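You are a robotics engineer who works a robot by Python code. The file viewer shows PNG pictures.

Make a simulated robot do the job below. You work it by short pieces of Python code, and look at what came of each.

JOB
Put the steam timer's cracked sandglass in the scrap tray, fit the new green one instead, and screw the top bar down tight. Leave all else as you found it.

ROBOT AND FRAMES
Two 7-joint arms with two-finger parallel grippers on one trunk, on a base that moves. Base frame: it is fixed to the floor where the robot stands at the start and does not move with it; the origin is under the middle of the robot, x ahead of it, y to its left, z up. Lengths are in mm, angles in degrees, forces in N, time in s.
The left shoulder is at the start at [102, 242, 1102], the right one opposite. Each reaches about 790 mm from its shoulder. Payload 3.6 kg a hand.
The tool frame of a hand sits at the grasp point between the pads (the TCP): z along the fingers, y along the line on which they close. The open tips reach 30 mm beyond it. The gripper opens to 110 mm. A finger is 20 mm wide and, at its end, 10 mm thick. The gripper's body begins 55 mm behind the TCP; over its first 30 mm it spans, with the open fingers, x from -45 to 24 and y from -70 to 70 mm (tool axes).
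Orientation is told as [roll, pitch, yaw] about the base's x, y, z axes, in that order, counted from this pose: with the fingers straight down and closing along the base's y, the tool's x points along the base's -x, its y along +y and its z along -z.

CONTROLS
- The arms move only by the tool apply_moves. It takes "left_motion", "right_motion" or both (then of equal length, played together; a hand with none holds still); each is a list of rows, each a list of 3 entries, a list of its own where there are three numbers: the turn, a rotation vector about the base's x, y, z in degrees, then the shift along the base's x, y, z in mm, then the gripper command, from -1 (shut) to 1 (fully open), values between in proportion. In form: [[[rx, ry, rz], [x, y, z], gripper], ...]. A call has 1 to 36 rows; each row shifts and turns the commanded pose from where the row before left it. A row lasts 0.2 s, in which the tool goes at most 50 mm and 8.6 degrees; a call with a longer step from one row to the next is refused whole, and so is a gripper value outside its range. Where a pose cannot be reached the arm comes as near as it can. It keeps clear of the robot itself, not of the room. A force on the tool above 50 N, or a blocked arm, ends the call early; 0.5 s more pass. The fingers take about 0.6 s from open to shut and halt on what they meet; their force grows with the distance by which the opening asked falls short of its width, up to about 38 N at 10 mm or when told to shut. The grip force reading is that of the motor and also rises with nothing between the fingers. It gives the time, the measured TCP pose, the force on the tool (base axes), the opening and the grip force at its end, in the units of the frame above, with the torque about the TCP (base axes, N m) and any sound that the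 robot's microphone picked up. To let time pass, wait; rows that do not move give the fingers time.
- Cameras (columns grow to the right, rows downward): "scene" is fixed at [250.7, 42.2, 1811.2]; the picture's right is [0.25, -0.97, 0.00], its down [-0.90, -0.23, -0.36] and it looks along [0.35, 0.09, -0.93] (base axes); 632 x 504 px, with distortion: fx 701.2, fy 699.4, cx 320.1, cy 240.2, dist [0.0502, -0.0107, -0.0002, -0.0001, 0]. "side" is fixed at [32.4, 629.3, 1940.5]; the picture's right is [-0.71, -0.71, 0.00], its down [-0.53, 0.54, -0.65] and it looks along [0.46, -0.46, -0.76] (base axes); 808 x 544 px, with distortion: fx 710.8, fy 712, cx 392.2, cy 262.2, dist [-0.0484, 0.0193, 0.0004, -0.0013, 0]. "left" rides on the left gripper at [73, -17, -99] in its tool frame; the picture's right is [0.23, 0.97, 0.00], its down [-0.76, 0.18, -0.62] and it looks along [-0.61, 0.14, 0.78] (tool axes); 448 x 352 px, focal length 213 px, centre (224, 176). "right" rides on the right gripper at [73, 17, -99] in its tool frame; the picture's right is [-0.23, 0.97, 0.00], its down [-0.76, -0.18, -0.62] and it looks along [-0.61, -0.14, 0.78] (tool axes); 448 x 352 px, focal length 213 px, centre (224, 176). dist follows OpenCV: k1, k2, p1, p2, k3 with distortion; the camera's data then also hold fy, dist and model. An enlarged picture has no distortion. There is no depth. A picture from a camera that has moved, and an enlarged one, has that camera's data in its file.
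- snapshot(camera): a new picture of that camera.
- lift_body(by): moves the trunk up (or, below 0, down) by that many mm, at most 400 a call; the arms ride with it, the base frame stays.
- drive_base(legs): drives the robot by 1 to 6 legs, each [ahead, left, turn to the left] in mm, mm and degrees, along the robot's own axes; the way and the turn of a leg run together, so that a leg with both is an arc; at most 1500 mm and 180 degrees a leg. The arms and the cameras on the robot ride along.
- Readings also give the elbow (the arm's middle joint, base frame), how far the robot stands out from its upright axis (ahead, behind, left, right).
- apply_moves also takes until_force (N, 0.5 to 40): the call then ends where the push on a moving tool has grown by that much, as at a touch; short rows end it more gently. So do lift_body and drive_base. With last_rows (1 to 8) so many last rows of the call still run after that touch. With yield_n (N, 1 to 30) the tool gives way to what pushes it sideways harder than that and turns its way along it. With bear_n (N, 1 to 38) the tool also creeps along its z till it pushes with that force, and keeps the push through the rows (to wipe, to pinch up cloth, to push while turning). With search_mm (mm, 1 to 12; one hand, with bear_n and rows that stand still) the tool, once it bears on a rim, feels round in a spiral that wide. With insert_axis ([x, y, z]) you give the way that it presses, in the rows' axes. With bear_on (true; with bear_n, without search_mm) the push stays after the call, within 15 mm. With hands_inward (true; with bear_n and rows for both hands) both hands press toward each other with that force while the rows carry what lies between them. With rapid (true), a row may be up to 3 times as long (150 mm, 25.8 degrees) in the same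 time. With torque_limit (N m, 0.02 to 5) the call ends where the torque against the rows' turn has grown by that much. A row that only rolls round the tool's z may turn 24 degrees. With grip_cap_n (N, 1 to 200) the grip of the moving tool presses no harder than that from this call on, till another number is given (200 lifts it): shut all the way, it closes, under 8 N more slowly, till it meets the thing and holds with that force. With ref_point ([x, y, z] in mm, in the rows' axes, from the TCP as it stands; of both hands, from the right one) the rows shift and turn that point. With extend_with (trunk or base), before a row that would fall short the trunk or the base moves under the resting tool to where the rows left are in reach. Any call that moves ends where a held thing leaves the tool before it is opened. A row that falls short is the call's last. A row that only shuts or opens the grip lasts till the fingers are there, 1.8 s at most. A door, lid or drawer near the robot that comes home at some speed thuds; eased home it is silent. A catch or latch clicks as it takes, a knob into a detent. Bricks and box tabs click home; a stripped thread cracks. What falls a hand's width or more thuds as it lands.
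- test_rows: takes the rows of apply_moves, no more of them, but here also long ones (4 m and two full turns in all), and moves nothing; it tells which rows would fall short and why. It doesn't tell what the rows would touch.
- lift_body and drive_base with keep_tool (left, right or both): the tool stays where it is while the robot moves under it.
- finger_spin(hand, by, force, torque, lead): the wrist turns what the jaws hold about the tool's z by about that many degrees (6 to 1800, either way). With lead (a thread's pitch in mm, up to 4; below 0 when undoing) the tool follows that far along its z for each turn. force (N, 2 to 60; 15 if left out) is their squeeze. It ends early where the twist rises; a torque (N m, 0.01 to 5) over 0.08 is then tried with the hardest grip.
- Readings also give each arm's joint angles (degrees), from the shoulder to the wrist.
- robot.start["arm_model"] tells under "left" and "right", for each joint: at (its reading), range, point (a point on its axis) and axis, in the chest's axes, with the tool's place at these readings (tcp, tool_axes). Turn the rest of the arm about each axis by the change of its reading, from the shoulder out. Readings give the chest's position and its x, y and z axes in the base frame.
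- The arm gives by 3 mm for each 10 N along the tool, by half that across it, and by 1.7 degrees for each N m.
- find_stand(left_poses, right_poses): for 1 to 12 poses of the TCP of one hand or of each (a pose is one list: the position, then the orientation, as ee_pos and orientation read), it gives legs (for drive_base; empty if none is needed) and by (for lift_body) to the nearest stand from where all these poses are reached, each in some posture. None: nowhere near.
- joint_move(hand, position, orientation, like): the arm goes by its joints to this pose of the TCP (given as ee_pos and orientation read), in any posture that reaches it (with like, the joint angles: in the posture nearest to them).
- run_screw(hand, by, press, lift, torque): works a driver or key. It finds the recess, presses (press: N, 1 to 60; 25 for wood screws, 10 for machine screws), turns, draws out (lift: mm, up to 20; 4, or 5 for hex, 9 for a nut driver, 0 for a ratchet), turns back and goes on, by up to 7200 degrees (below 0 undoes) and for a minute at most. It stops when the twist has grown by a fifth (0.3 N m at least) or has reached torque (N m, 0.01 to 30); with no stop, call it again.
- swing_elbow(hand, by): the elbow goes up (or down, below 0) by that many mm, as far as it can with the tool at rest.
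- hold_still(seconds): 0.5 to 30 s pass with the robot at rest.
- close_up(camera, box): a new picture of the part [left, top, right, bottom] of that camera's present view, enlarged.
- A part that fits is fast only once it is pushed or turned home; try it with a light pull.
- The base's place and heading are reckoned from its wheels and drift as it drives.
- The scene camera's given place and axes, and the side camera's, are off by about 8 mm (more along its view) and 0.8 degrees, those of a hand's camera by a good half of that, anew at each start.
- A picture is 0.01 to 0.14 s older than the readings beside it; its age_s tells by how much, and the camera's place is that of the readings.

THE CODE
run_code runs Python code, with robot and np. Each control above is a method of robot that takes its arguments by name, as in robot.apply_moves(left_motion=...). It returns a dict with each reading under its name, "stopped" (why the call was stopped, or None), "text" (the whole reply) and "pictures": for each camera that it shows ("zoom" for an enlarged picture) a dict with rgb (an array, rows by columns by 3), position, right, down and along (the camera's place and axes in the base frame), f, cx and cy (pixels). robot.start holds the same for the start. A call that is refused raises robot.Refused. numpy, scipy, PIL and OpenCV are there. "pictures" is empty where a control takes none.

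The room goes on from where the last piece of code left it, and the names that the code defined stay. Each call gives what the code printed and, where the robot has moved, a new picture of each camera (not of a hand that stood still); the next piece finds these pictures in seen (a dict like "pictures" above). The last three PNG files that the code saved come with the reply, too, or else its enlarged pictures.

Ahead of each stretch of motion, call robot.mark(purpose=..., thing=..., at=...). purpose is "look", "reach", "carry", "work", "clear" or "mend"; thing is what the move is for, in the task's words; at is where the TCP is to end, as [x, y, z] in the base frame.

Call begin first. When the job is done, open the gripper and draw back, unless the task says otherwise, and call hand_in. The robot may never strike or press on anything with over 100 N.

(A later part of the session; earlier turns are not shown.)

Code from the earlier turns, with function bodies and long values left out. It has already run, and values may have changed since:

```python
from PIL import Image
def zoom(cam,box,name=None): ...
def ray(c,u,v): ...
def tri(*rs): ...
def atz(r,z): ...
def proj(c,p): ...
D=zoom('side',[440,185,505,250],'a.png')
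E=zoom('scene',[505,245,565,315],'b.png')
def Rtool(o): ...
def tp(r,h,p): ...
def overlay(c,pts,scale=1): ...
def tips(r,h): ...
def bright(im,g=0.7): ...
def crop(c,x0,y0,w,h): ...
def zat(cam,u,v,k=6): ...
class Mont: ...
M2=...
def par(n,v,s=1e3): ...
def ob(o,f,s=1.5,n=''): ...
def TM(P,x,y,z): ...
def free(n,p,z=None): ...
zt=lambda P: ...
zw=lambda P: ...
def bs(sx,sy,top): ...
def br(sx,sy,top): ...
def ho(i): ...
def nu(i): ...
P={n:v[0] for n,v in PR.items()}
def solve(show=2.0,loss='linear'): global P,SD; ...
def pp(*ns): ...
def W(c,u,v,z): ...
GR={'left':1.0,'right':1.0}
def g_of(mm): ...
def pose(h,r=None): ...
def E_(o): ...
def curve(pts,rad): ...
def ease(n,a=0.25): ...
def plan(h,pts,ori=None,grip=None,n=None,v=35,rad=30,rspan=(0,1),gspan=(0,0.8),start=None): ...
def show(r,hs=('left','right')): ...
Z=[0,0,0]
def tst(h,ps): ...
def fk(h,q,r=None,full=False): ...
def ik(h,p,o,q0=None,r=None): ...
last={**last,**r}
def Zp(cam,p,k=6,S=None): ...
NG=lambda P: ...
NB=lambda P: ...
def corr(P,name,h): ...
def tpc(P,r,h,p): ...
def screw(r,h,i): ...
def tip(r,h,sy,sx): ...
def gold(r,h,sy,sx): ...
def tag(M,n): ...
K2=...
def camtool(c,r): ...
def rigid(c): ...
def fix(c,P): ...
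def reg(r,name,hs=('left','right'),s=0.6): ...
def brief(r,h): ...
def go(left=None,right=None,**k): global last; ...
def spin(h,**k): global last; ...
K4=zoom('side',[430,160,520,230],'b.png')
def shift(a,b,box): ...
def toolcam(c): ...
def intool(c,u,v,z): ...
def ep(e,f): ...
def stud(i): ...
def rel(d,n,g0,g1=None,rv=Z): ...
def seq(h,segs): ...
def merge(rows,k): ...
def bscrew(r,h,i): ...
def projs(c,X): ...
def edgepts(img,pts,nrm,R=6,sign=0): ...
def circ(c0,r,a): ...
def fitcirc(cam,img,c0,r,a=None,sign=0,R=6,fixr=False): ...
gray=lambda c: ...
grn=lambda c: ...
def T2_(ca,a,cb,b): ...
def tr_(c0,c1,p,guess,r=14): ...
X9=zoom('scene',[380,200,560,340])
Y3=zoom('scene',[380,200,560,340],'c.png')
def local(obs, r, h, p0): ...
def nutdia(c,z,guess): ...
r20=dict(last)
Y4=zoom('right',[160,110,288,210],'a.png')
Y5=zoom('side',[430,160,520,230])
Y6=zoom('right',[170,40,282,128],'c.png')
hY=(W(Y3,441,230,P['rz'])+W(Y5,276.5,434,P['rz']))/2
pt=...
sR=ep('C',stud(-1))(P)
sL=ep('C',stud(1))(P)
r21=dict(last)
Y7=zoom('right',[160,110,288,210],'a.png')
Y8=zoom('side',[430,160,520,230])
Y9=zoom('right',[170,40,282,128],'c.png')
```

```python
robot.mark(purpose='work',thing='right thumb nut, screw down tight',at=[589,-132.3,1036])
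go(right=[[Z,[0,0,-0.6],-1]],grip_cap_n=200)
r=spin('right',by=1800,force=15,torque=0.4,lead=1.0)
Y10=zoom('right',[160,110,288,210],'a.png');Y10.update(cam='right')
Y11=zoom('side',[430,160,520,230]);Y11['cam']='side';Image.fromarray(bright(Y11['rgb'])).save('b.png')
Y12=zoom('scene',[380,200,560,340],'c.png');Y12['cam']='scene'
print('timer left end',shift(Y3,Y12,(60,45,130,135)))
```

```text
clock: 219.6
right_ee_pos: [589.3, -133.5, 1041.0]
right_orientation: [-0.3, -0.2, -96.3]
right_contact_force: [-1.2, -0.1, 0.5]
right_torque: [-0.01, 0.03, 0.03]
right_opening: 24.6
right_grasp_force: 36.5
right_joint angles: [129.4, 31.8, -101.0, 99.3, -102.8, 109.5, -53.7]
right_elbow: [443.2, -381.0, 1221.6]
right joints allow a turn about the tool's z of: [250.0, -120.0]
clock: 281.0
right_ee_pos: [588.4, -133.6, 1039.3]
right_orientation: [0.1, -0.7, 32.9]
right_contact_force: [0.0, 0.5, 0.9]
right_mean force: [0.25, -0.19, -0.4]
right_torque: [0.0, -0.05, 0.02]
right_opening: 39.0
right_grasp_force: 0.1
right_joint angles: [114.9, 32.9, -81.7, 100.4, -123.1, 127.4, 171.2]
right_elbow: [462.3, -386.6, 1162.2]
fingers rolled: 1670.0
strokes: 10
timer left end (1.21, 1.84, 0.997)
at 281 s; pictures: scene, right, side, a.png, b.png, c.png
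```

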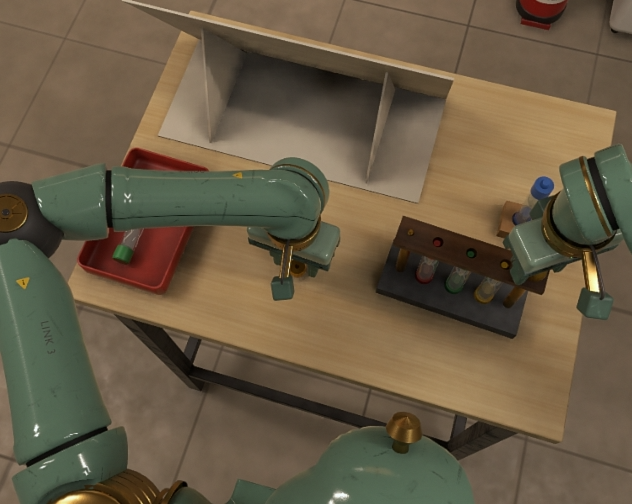

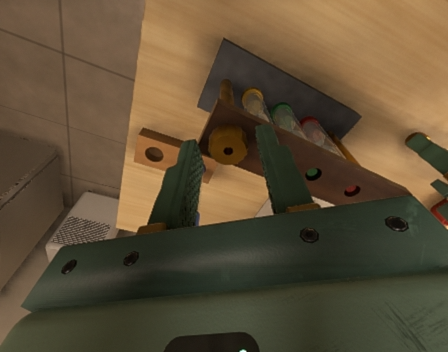

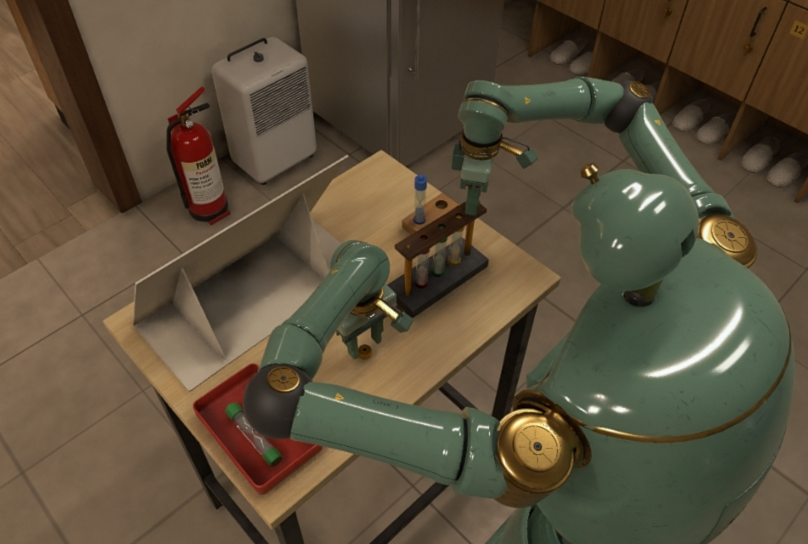

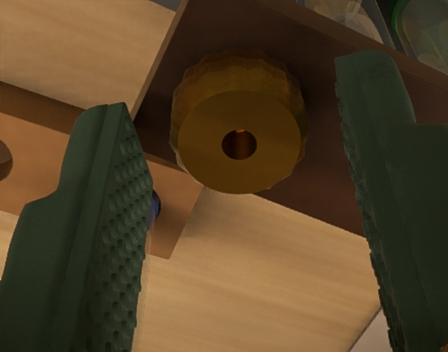

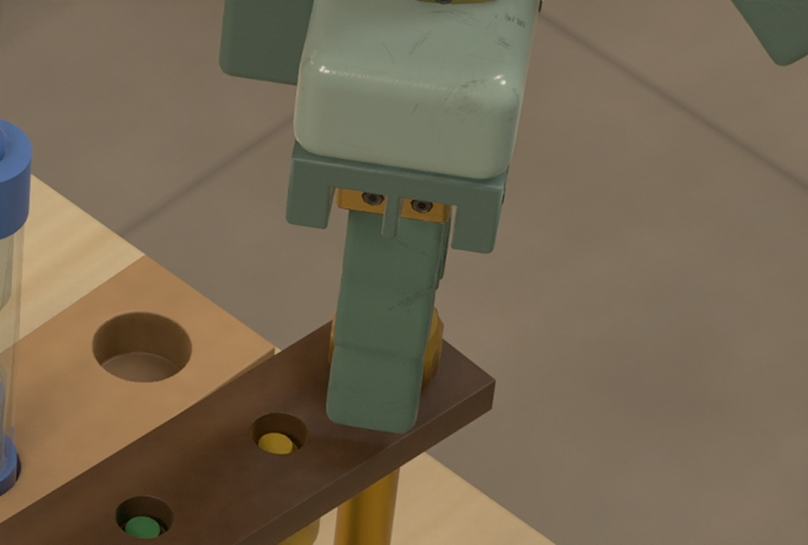

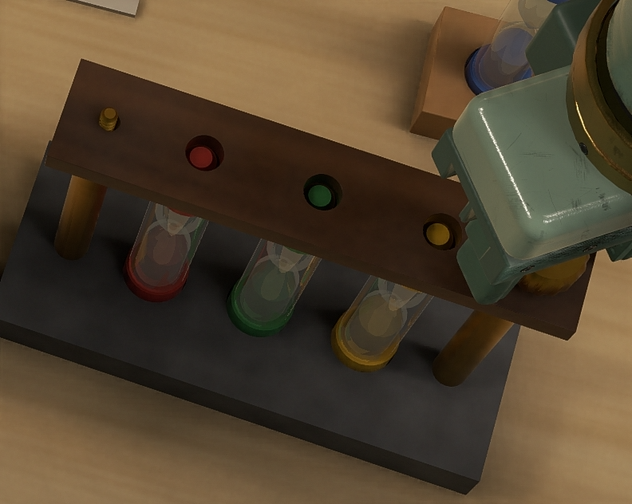

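```python
print([ (k,r[k]) for k in r if k not in('text','pictures') and not k.startswith(('left','right','chest'))])
print(nutdia(Y10,20.3,(239.5,144.5)))
r=spin('right',by=540,force=15,torque=0.4,lead=1.0)
Y13=zoom('right',[160,110,288,210],'a.png');Y13.update(cam='right')
Y14=zoom('side',[430,160,520,230]);Y14['cam']='side';Image.fromarray(bright(Y14['rgb'])).save('b.png')
Y15=zoom('scene',[380,200,560,340],'c.png');Y15['cam']='scene'
print('timer left end',shift(Y3,Y15,(60,45,130,135)))
```

```text
[('stopped', None), ('clock', 281.0), ('trunk travel left (down, up)', [-220.0, 543.0]), ('robot x, y, heading', [88.0, 1.8, 0.0]), ('stands out', [553.0, 297.0, 488.0, 453.0]), ('fingers rolled', 1670.0), ('strokes', 10)]
([1.33, -0.14, 11.72], 0.2)
clock: 315.4
right_ee_pos: [587.4, -134.6, 1041.5]
right_orientation: [-0.5, 0.3, 166.4]
right_contact_force: [0.2, -0.1, -0.4]
right_mean force: [-0.19, 0.1, -0.5]
right_torque: [0.01, 0.04, -0.01]
right_opening: 38.7
right_grasp_force: 0.0
right_joint angles: [125.1, 33.2, -94.8, 100.4, -108.7, 114.2, 42.9]
right_elbow: [448.8, -387.8, 1203.0]
fingers rolled: 282.0
strokes: 6
stopped: the twist at the wrist rose to the torque asked for
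timer left end (1.92, 2.17, 0.997)
at 315 s; pictures: scene, right, side, a.png, b.png, c.png
```

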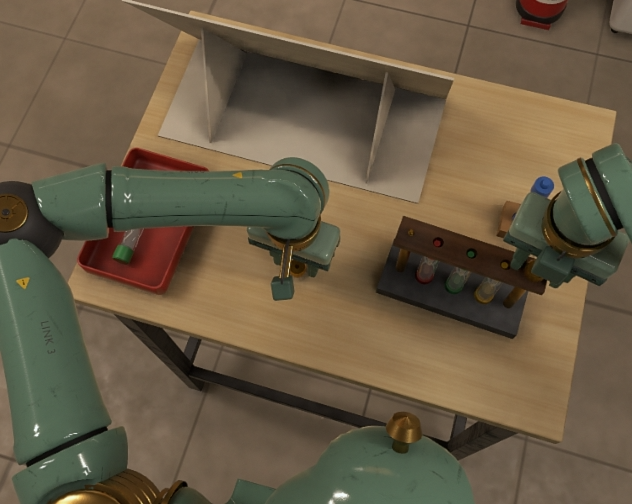

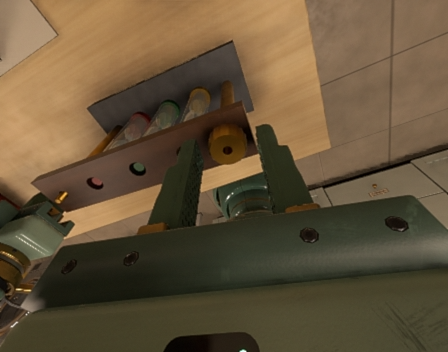

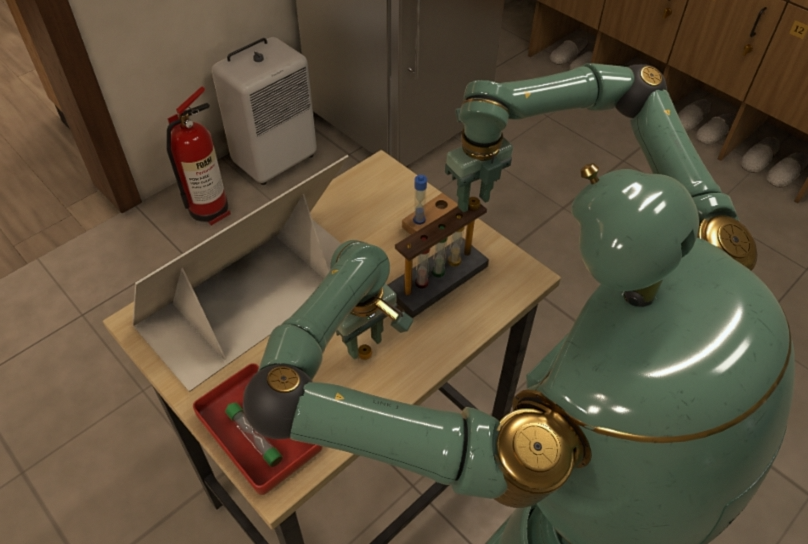

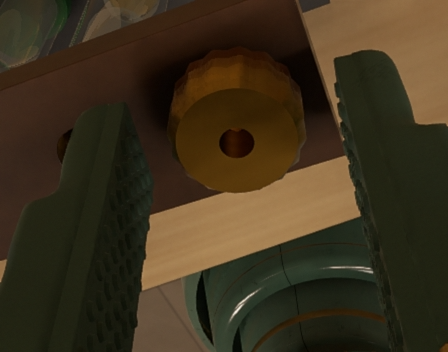

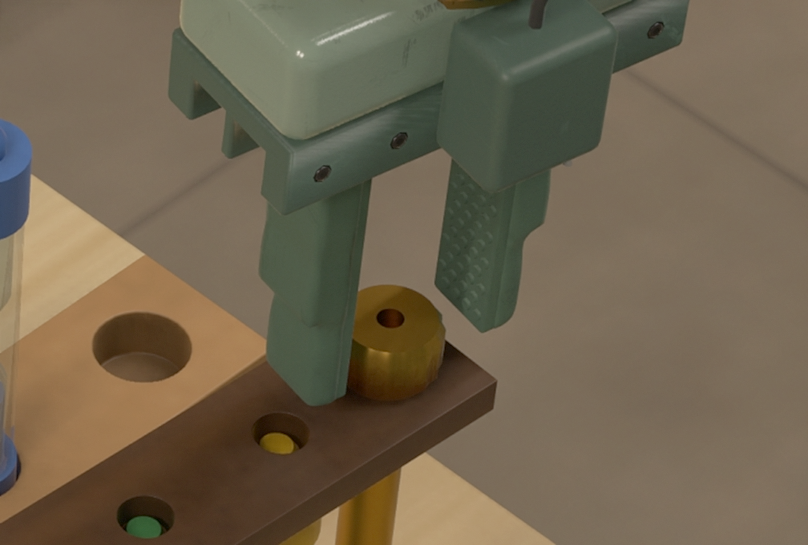

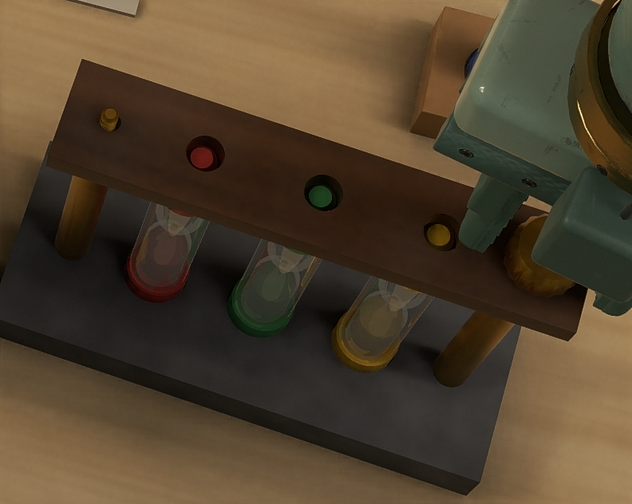

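```python
def nut_center(c,guess,z=1018.8,a=None):
    p=W(c,*guess,z);x,e=fitcirc(c,gray(c),[p[0],p[1],z],3.2,R=4,sign=1,a=a);return np.array([x[0],x[1],z]),x[2],e
print('side nut then/now',nut_center(K2,(385,319)),nut_center(K4,(385.5,317.5)),nut_center(Y14,(390.5,318.5)))
np.set_printoptions(precision=2)
a0=nut_center(K2,(385,319))[0];a1=nut_center(Y14,(390.5,318.5))[0];print('apparent shift',a1-a0,'half-turn ref',nut_center(K4,(385.5,317.5))[0]-a0)
M8=Mont([('left',45,224),('scene',378,288),('scene',515,333),('side',487,262),('side',411,313)],'a.png')
def dxy(c0,c1,p,z,r=22):
    s=shift(c0,c1,(p[0]-r,p[1]-r,p[0]+r,p[1]+r));return W(c1,p[0]+s[0],p[1]+s[1],z)-W(c0,*p,z),s[2]
dFL=dxy(M2.t[9],M8.t[1],(140,148),862,30);dFR=dxy(M2.t[10],M8.t[2],(142,170),862,30);dFR2=dxy(M2.t[11],M8.t[3],(155,158),862,32)
print(dFL,dFR,dFR2)
th=-(dFL[0][0]-dFR[0][0])/200;v=nu(-1)(P)-bs(-1,-1,1)(P);dn=(dFR[0]+dFR2[0])/2+th*np.array([-v[1],v[0],0]);print('post shift',dn)
d=fix(K2,P)['position']-a0;k=-d[:2]/d[2];e=(a1-a0-dn)[:2];print('nut higher than at start by',e@k/(k@k),'side residual',np.cross(k,e)/np.linalg.norm(k))
```

```text
side nut then/now (array([ 589.2, -131.9, 1018.8]), 3.3, 0.02) (array([ 589.5, -132.4, 1018.8]), 3.31, 0.02) (array([ 588.6, -133. , 1018.8]), 3.31, 0.02)
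apparent shift [-0.64 -1.14  0.  ] half-turn ref [ 0.24 -0.47  0.  ]
(array([-3.02,  0.85,  0.  ]), 0.89) (array([-0.26, -1.89,  0.  ]), 0.994) (array([-0.29, -1.87,  0.  ]), 0.995)
post shift [-0.52 -1.3   0.  ]
nut higher than at start by -0.19741774423280145 side residual -0.0049386463382202865
at 315 s; pictures: a.png
```

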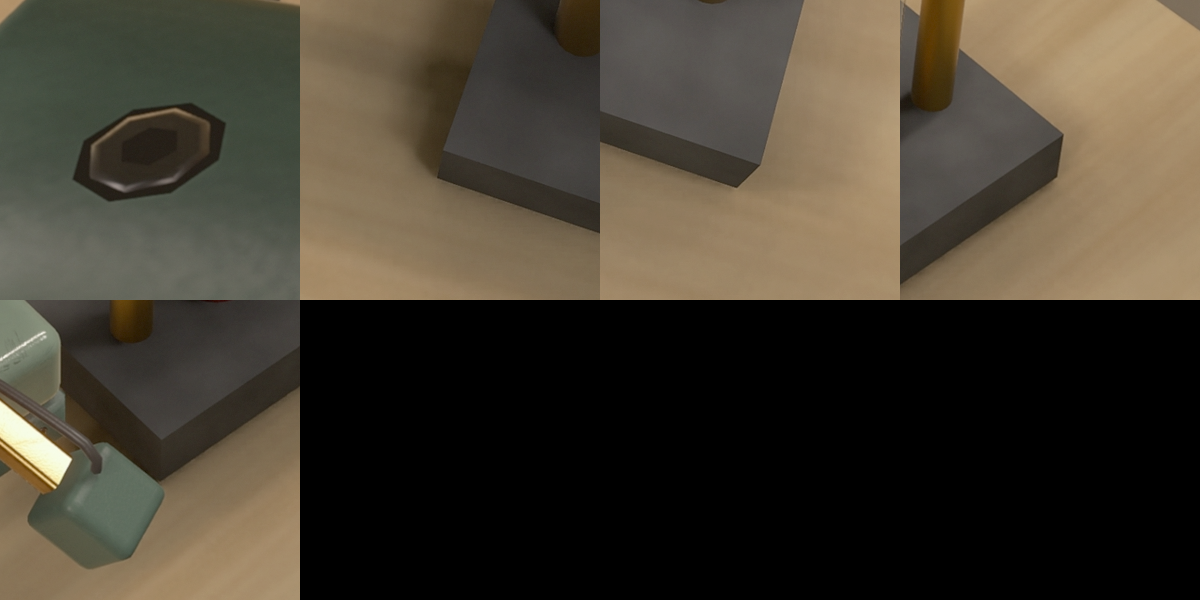

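```python
GR['right']=g_of(last['right_opening'])
robot.mark(purpose='clear',thing='right thumb nut',at=[500,-250,1105])
p=np.array(last['right_ee_pos'])
rows=plan('right',[p+[0,0,40],[500,-250,1105]],None,g_of(60),rad=22,gspan=(0.15,0.8))
t1=robot.test_rows(right_motion=rows)['text'];print(len(rows),t1)
if 'every row' in t1: go(right=rows)
r22=dict(last);reg(r22,'r22',['left'])
Z1=zoom('left',[160,90,288,190],'a.png');Z1.update(cam='left',rd='r22')
Z2=zat(*Zp('side',[570,165,905]));Image.fromarray(bright(Z2['rgb'])).save('b.png')
Z3=zoom('scene',[380,200,560,340],'c.png');Z3['cam']='scene'
print(last['left_ee_pos'],last['left_orientation'])
```

```text
7 every row is in reach
clock: 317.1
right_ee_pos: [500.6, -249.7, 1104.3]
right_orientation: [-0.8, 0.6, 166.7]
right_contact_force: [0.9, -0.2, -0.4]
right_torque: [0.01, -0.01, 0.0]
right_opening: 58.7
right_grasp_force: 0.0
right_joint angles: [139.8, 56.9, -95.3, 117.5, -106.2, 127.8, 30.8]
right_elbow: [347.0, -491.2, 1217.5]
right joints allow a turn about the tool's z of: [160.0, -200.0]
[571.0, 165.1, 904.6] [0.0, 0.5, -6.1]
at 317 s; pictures: scene, right, side, a.png, b.png, c.png
```

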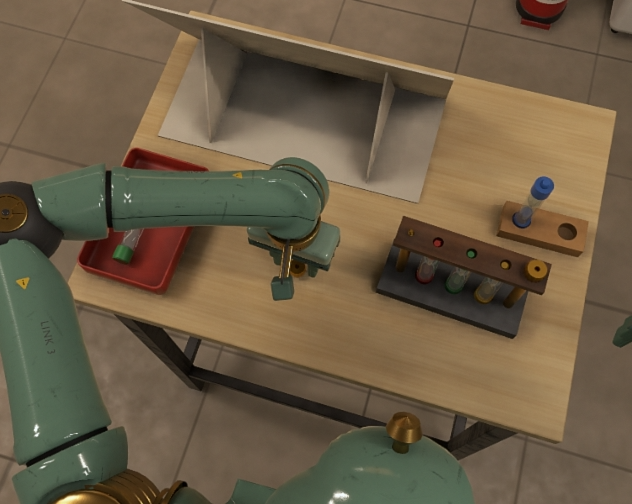

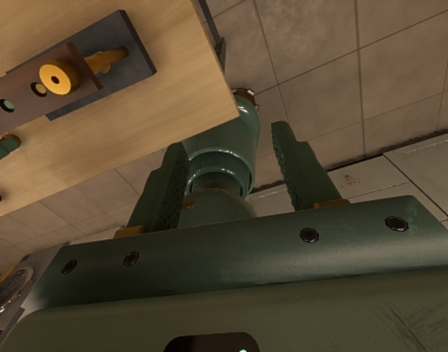

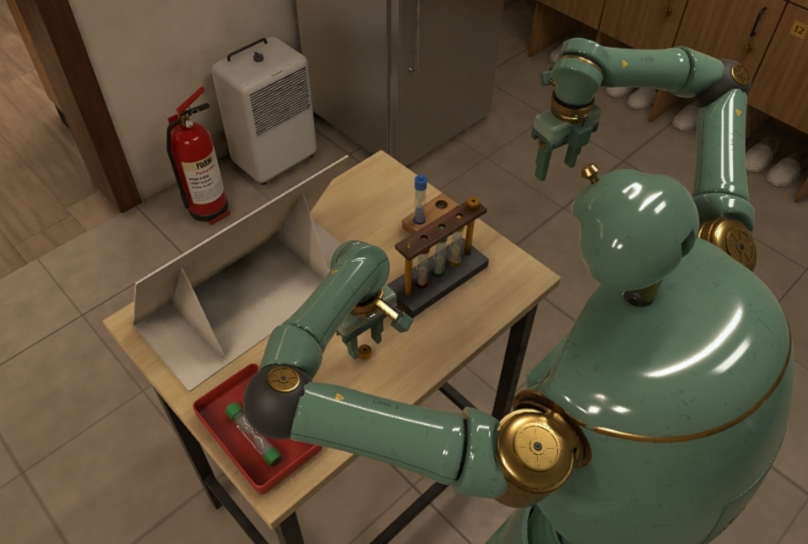

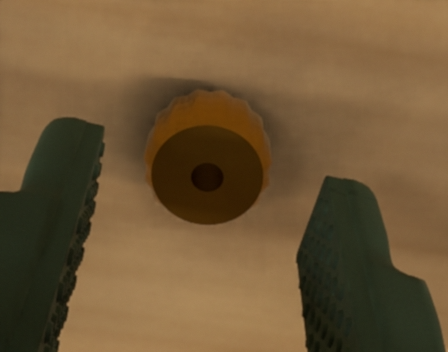

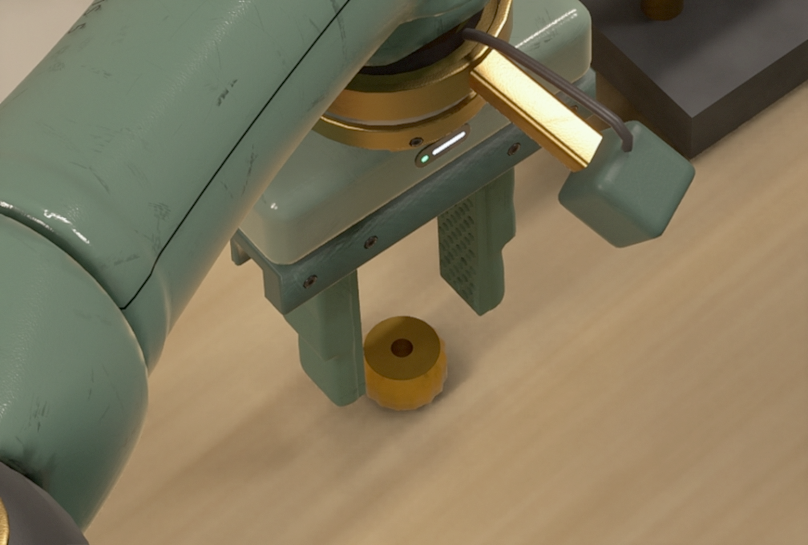

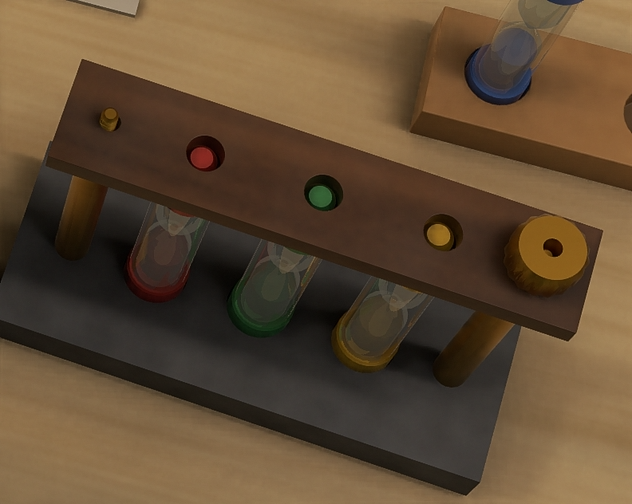

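```python
pt,q,o=local([(Z1,(207,177),None),(Z2,(401.5,347.5),None),(Z2,(310,282),screw(r22,'left',2)),(Z2,(370.5,242),screw(r22,'left',1)),(Z2,(514,149),screw(r22,'left',-1)),(Z2,(440,276),tip(r22,'left',-1,-1)),(Z2,(481,316),tip(r22,'left',-1,1))],r22,'left',[571,166,866])
d=pt+[0,0,16.3]-o;print(d)
dS=dxy(X9,Z3,(107,114),1010,9);print('stud shift',dS, dxy(X9,Z3,(476,480),865,18))
if np.linalg.norm(d[:2])<3 and -25<d[2]<-19:
    robot.mark(purpose='reach',thing='left thumb nut',at=(pt+[0,0,16.3]).tolist())
    go(left=rel(d,3,g_of(37),rv=[0,-0.45,0]))
    r23=dict(last);reg(r23,'r23',['left'])
    Z4=zoom('left',[160,90,288,190],'a.png');Z4.update(cam='left',rd='r23')
    Z5=zat(*Zp('side',[570,165,905]));Image.fromarray(bright(Z5['rgb'])).save('b.png')
```

```text
res [-0.1  0.3  0.2  0.3  0.  -0.4  0.1  0.3  0.   0.2  0.8 -1.  -0.9 -0.1
 -0.6  1.2 -0.8  0.1  0.2  0. ] 
 hand [570.56, 165.92, 904.03] point [571.31, 166.11, 865.29] in tool [-1.08, 0.26, 38.73]
[  0.75   0.19 -22.44]
stud shift (array([-8.15, -8.44,  0.  ]), 0.622) (array([-0.59, -0.9 ,  0.  ]), 0.993)
clock: 318.1
left_ee_pos: [571.5, 167.2, 881.2]
left_orientation: [0.3, 0.2, -6.1]
left_contact_force: [1.0, -0.2, -0.8]
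left_torque: [-0.01, -0.02, -0.03]
left_opening: 37.7
left_grasp_force: 0.1
left_joint angles: [113.5, 39.4, -108.5, 111.0, 120.3, -91.1, 90.9]
left_elbow: [444.6, 417.9, 1136.9]
left joints allow a turn about the tool's z of: [300.0, -100.0]
at 318 s; pictures: scene, left, side, a.png, b.png
```

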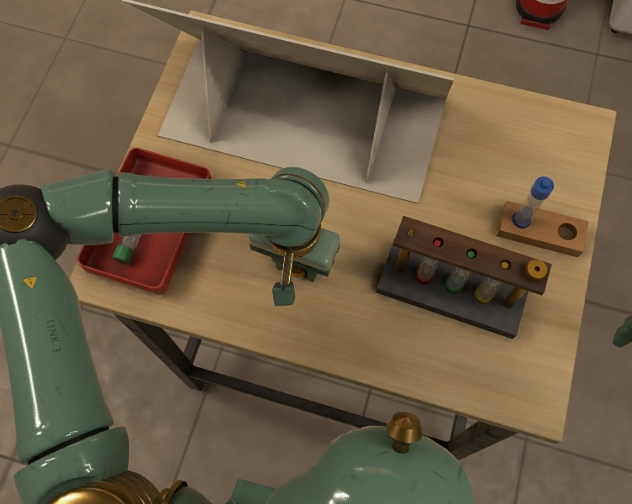

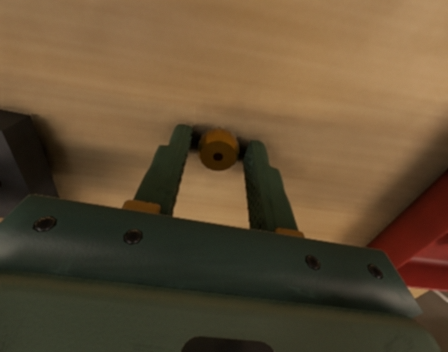

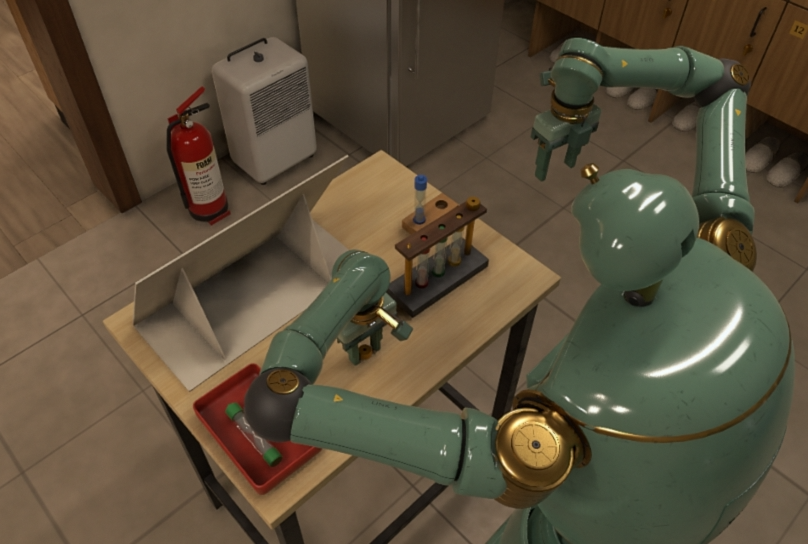

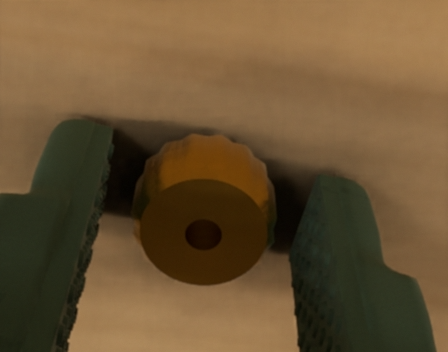

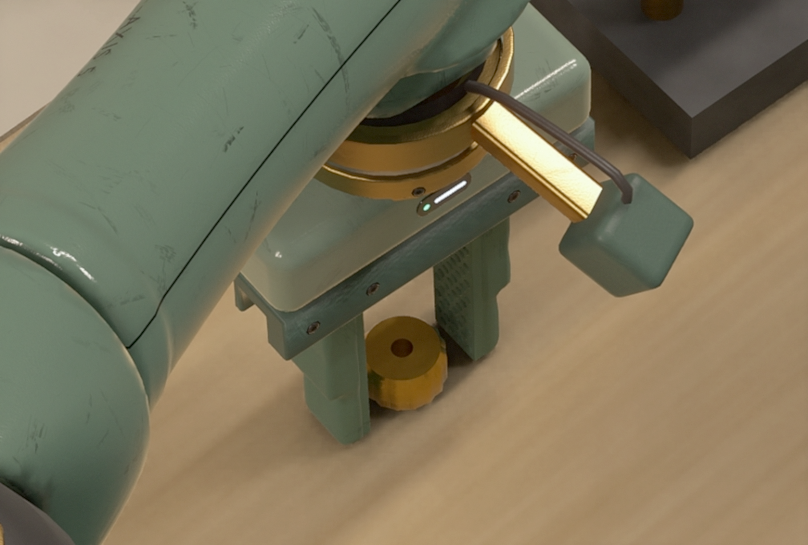

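```python
print(intool(Z4,203.5,234.5,16))
M9=Mont([Zp('scene',[603.3,22,1010]),Zp('side',[603.3,22,1010]),('scene',378,288),('scene',515,333),('side',487,262),('side',411,313),Zp('scene',[588.5,-133,1018]),Zp('side',[588.5,-133,1018])],'c.png')
go(left=[[Z,Z,-1]]*3,grip_cap_n=15)
if 22<last['left_opening']<28:
    robot.mark(purpose='carry',thing='left thumb nut, onto its stud',at=[603.2,22.1,1039])
    p=np.array([571.4,166.4,881.4])
    rows=plan('left',[[p[0],p[1],965],[578,135,1060],[603.2,22.1,1061],[603.2,22.1,1046]],None,rad=[45,45,14],v=32,start=(p,pose('left')[1]))
    t1=robot.test_rows(left_motion=rows)['text'];print(len(rows),t1)
    if 'every row' in t1: go(left=rows)
r24=dict(last);reg(r24,'r24',['left'])
M10=Mont([Zp('left',[603.2,22.1,1030]),Zp('left',ep('C',bs(-1,1,1))(P)),Zp('left',ep('C',ho(1))(P)),Zp('left',ep('C',ho(0))(P)),Zp('left',ep('C',br(-1,1,1))(P)),Zp('scene',[603.2,22.1,1030]),Zp('side',[603.2,22.1,1030]),Zp('side',screw(r24,'left',1)(P))],'a.png');tag(M10,'r24')
```

```text
[-0.1  -0.02 16.  ]
clock: 319.7
left_ee_pos: [570.9, 164.5, 881.5]
left_orientation: [0.3, 0.3, -6.1]
left_contact_force: [0.5, -0.3, 0.3]
left_mean force: [-0.04, -0.13, 0.21]
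left_torque: [0.03, 0.02, 0.04]
left_opening: 24.7
left_grasp_force: 14.9
left_joint angles: [113.5, 39.2, -108.5, 110.7, 120.6, -91.2, 90.9]
left_elbow: [448.6, 418.6, 1137.5]
left joints allow a turn about the tool's z of: [300.0, -100.0]
12 every row is in reach
clock: 322.4
left_ee_pos: [603.9, 20.2, 1047.4]
left_orientation: [0.3, 0.2, -6.1]
left_contact_force: [0.1, -0.9, -1.1]
left_torque: [0.0, 0.03, 0.02]
left_opening: 24.7
left_grasp_force: 14.6
left_joint angles: [131.0, 11.7, -103.5, 83.4, 151.0, -104.9, 94.6]
left_elbow: [470.0, 277.9, 1240.8]
left joints allow a turn about the tool's z of: [310.0, -90.0]
at 322 s; pictures: scene, left, side, c.png, a.png
```

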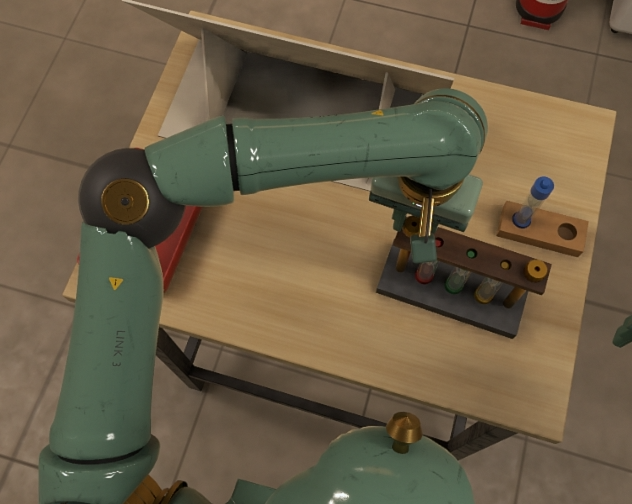

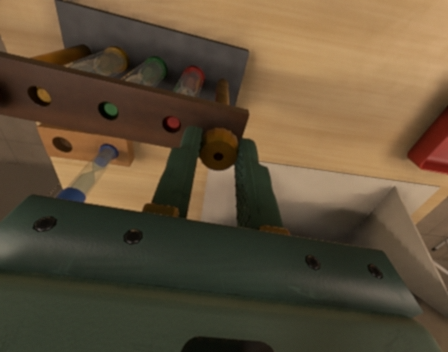

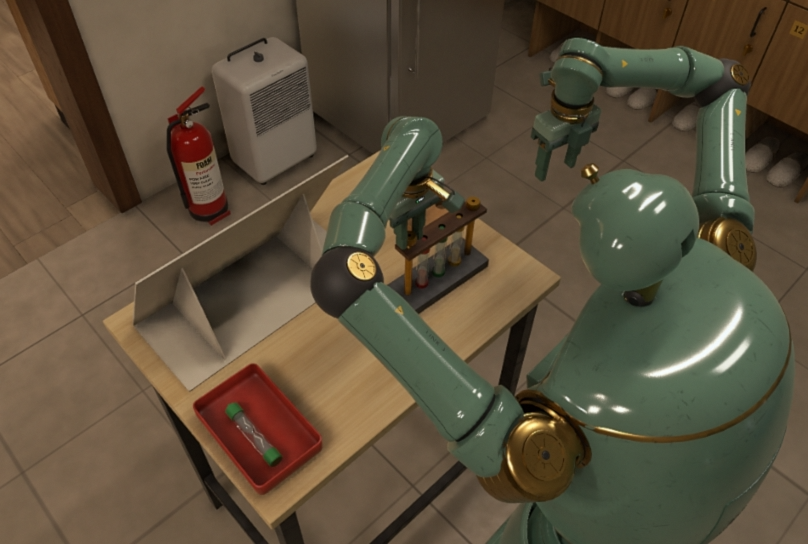

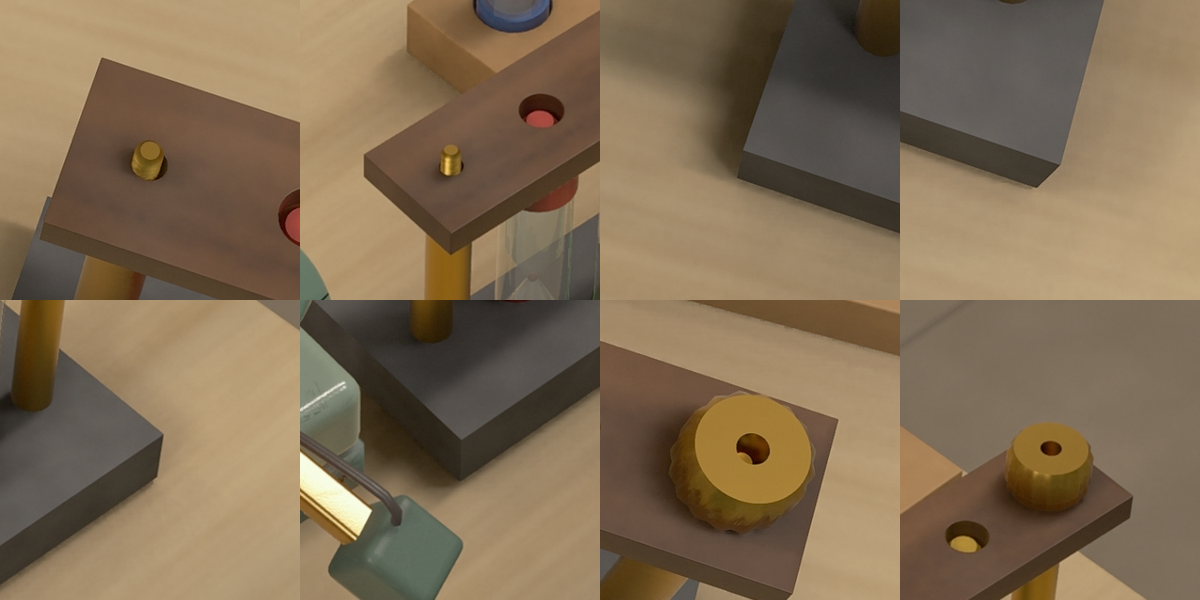

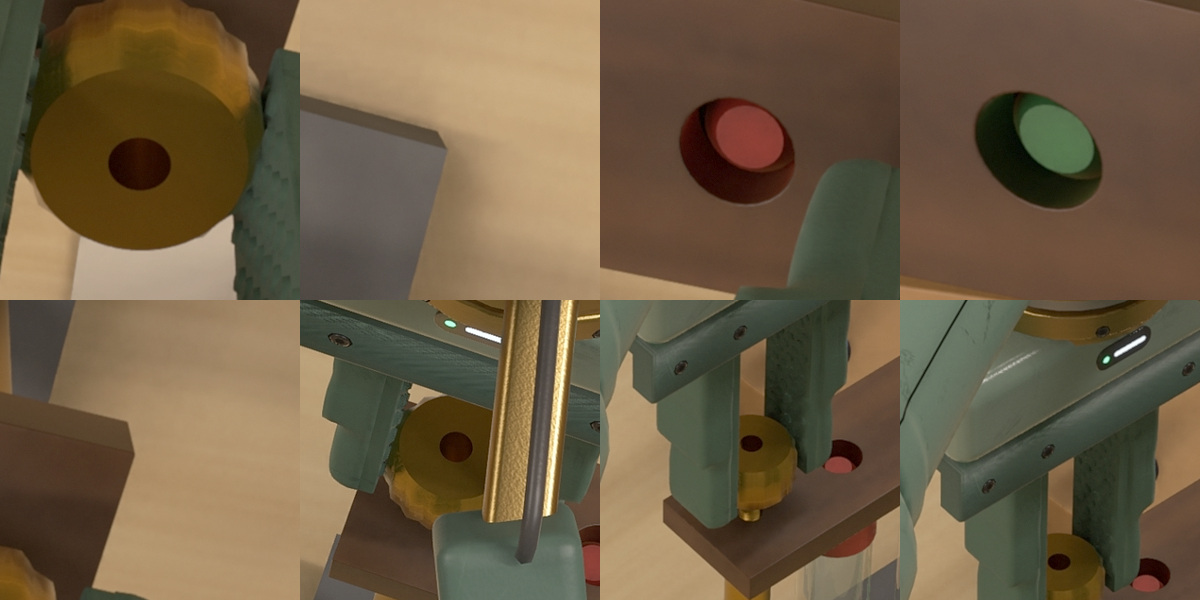

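```python
def T3_(a,b): return tri(ray(fix(a[0],P),*a[1:]),ray(fix(b[0],P),*b[1:]))
sL,e1=T3_(M9(150,151),M9(450.5,150));nL,e2=T3_(M10(456,447),M10(751.5,442.5));print(sL,e1,nL,e2,nL-sL)
print('right nut',T3_(M9(753,448.5),M9(1051,448.5)),'at start',T3_((E,327,167),(D,405,134)))
dd=sL-nL
if np.linalg.norm(dd[:2])<2.5:
    dx,dy=float(dd[0]-0.05),float(dd[1]+0.05)
    go(left=[[[-0.25,-0.2,0],[.7*dx,.7*dy,-1.0],-1],[Z,[.3*dx,.3*dy,-1.5],-1]]+[[Z,[0,0,-1.2],-1]]*8,until_force=3)
    M11=Mont([Zp('left',[603.2,22.1,1023]),Zp('scene',[603.2,22.1,1023]),Zp('side',[603.2,22.1,1023])],'a.png',cols=3)
```

```text
[ 603.08   22.09 1010.4 ] [0.04036097274694707, 0.040360972747035456] [ 603.48   21.24 1032.26] [0.12970619361104122, 0.12970619361104233] [ 0.4  -0.85 21.87]
right nut (array([ 588.69, -133.29, 1018.43]), [0.09599628032748606, 0.09599628032721487]) at start (array([ 589.32, -132.17, 1018.55]), [0.09229678869502676, 0.09229678869538674])
clock: 324.5
left_ee_pos: [602.9, 21.8, 1038.9]
left_orientation: [-0.2, -0.1, -6.1]
left_contact_force: [-0.5, -1.0, -3.2]
left_torque: [0.01, 0.07, 0.01]
left_opening: 24.7
left_grasp_force: 14.7
left_joint angles: [130.2, 12.5, -103.6, 84.9, 149.2, -103.4, 94.7]
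left_elbow: [470.3, 282.1, 1238.8]
left joints allow a turn about the tool's z of: [310.0, -90.0]
stopped in row 8 (left hand): the force on the tool changed by as much as was asked; the commanded pose now lies on the row's line, as far along as the tool got
at 324 s; pictures: scene, left, side, a.png
```

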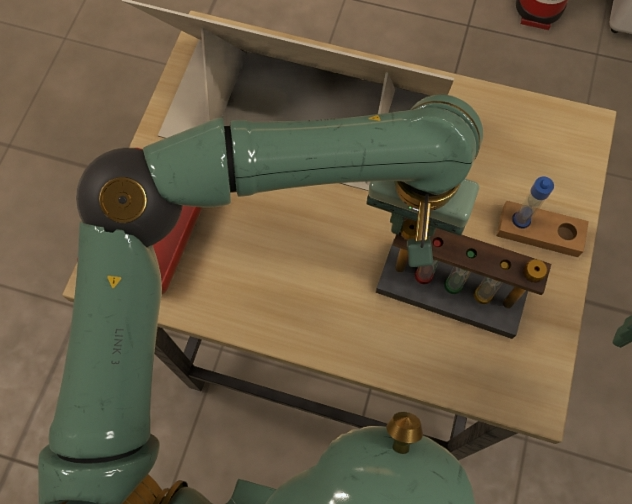

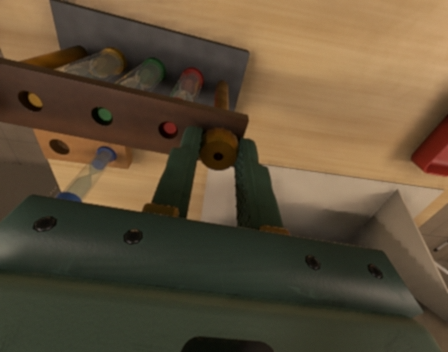

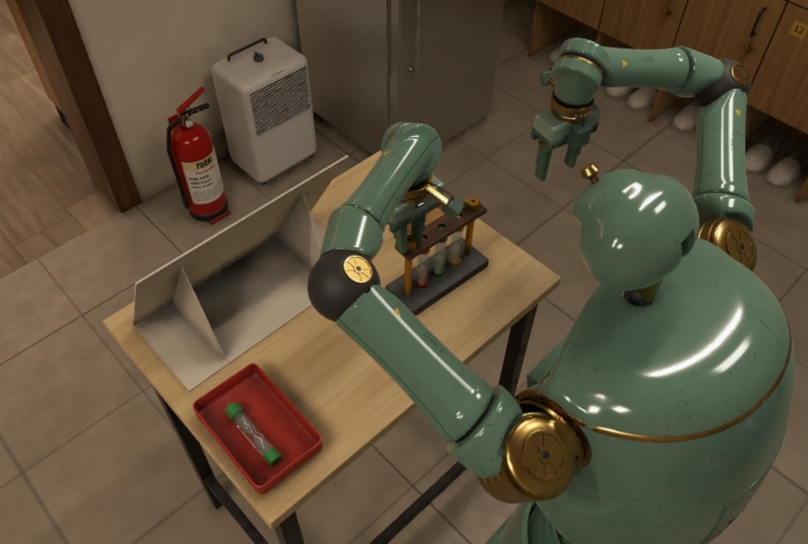

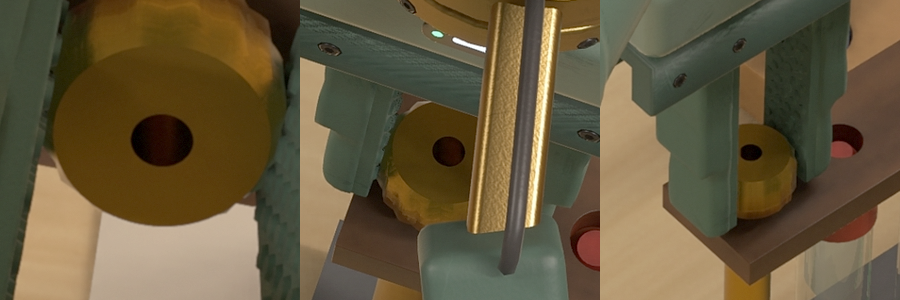

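```python
print(T3_(M11(448,152),M11(750.5,152)))
robot.mark(purpose='work',thing='left thumb nut, screw down tight',at=[603.1,22.1,1035])
go(left=[[Z,[0,0,-1.0],-1]],grip_cap_n=200)
r=spin('left',by=1800,force=15,torque=0.4,lead=1.0)
M12=Mont([Zp('left',[603.2,22.1,1019]),Zp('scene',[603.2,22.1,1019]),Zp('side',[603.2,22.1,1019]),Zp('scene',[588.5,-133,1018])],'a.png',cols=4)
```

```text
(array([ 602.8 ,   22.64, 1023.01]), [0.07769733145746768, 0.07769733145765098])
clock: 324.9
left_ee_pos: [602.9, 21.8, 1038.9]
left_orientation: [-0.1, -0.1, -6.0]
left_contact_force: [0.4, -0.3, 2.2]
left_torque: [0.0, 0.0, 0.01]
left_opening: 24.1
left_grasp_force: 36.9
left_joint angles: [130.2, 12.4, -103.6, 84.9, 149.2, -103.5, 94.7]
left_elbow: [470.2, 281.1, 1236.2]
left joints allow a turn about the tool's z of: [310.0, -100.0]
clock: 390.1
left_ee_pos: [609.2, 29.6, 1038.8]
left_orientation: [0.3, -0.6, -173.7]
left_contact_force: [0.3, -0.7, -0.1]
left_mean force: [0.16, -0.53, -0.41]
left_torque: [0.01, 0.0, 0.0]
left_opening: 38.7
left_grasp_force: 0.1
left_joint angles: [119.3, 14.4, -89.0, 84.0, 145.9, -118.8, -62.7]
left_elbow: [488.0, 291.3, 1189.9]
fingers rolled: 1478.0
strokes: 11
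stopped: the twist at the wrist rose to the torque asked for
at 390 s; pictures: scene, left, side, a.png
```

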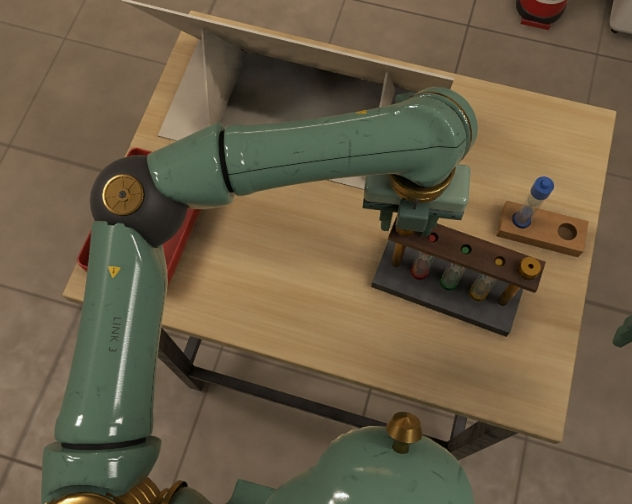

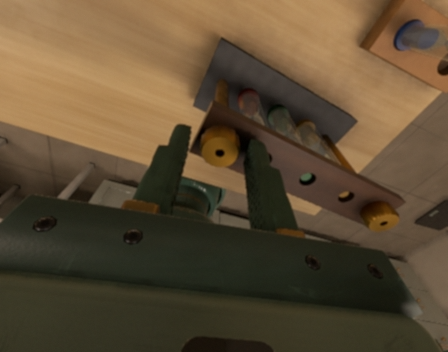

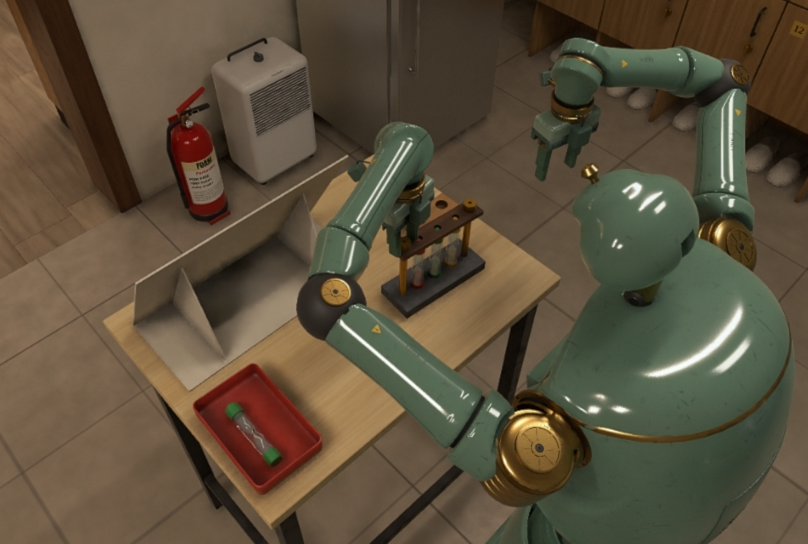

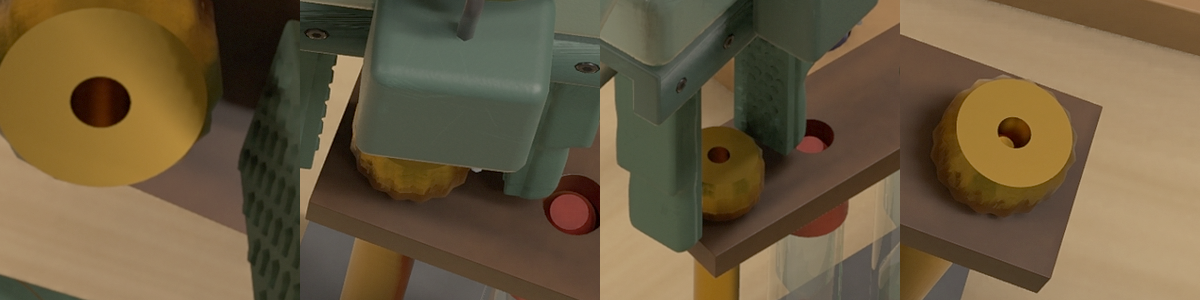

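```python
r25=dict(last);reg(r25,'r25',['left']);tag(M12,'r25')
sh=np.array([4,7,0])
M13=Mont([Zp('scene',ep('C',bs(-1,1,1))(P)+sh),Zp('scene',ep('C',bs(-1,-1,1))(P)+sh),Zp('side',ep('C',bs(-1,1,1))(P)+sh),Zp('side',ep('C',bs(-1,-1,1))(P)+sh),
          Zp('side',[591,-126,1018]),Zp('left',ep('C',br(1,1,1))(P)+sh),Zp('left',ep('C',bs(1,1,1))(P)+sh),Zp('left',[591,-126,1018]),
          Zp('left',ep('C',ho(0))(P)+sh),Zp('side',ep('C',ho(0))(P)+sh),Zp('scene',ep('C',ho(0))(P)+sh),Zp('left',ep('C',bs(1,-1,1))(P)+sh)],'a.png');tag(M13,'r25')
Z6=zoom('side',[385,230,430,262],'b.png');Z6['cam']='side'
```

```text
at 390 s; pictures: a.png, b.png
```

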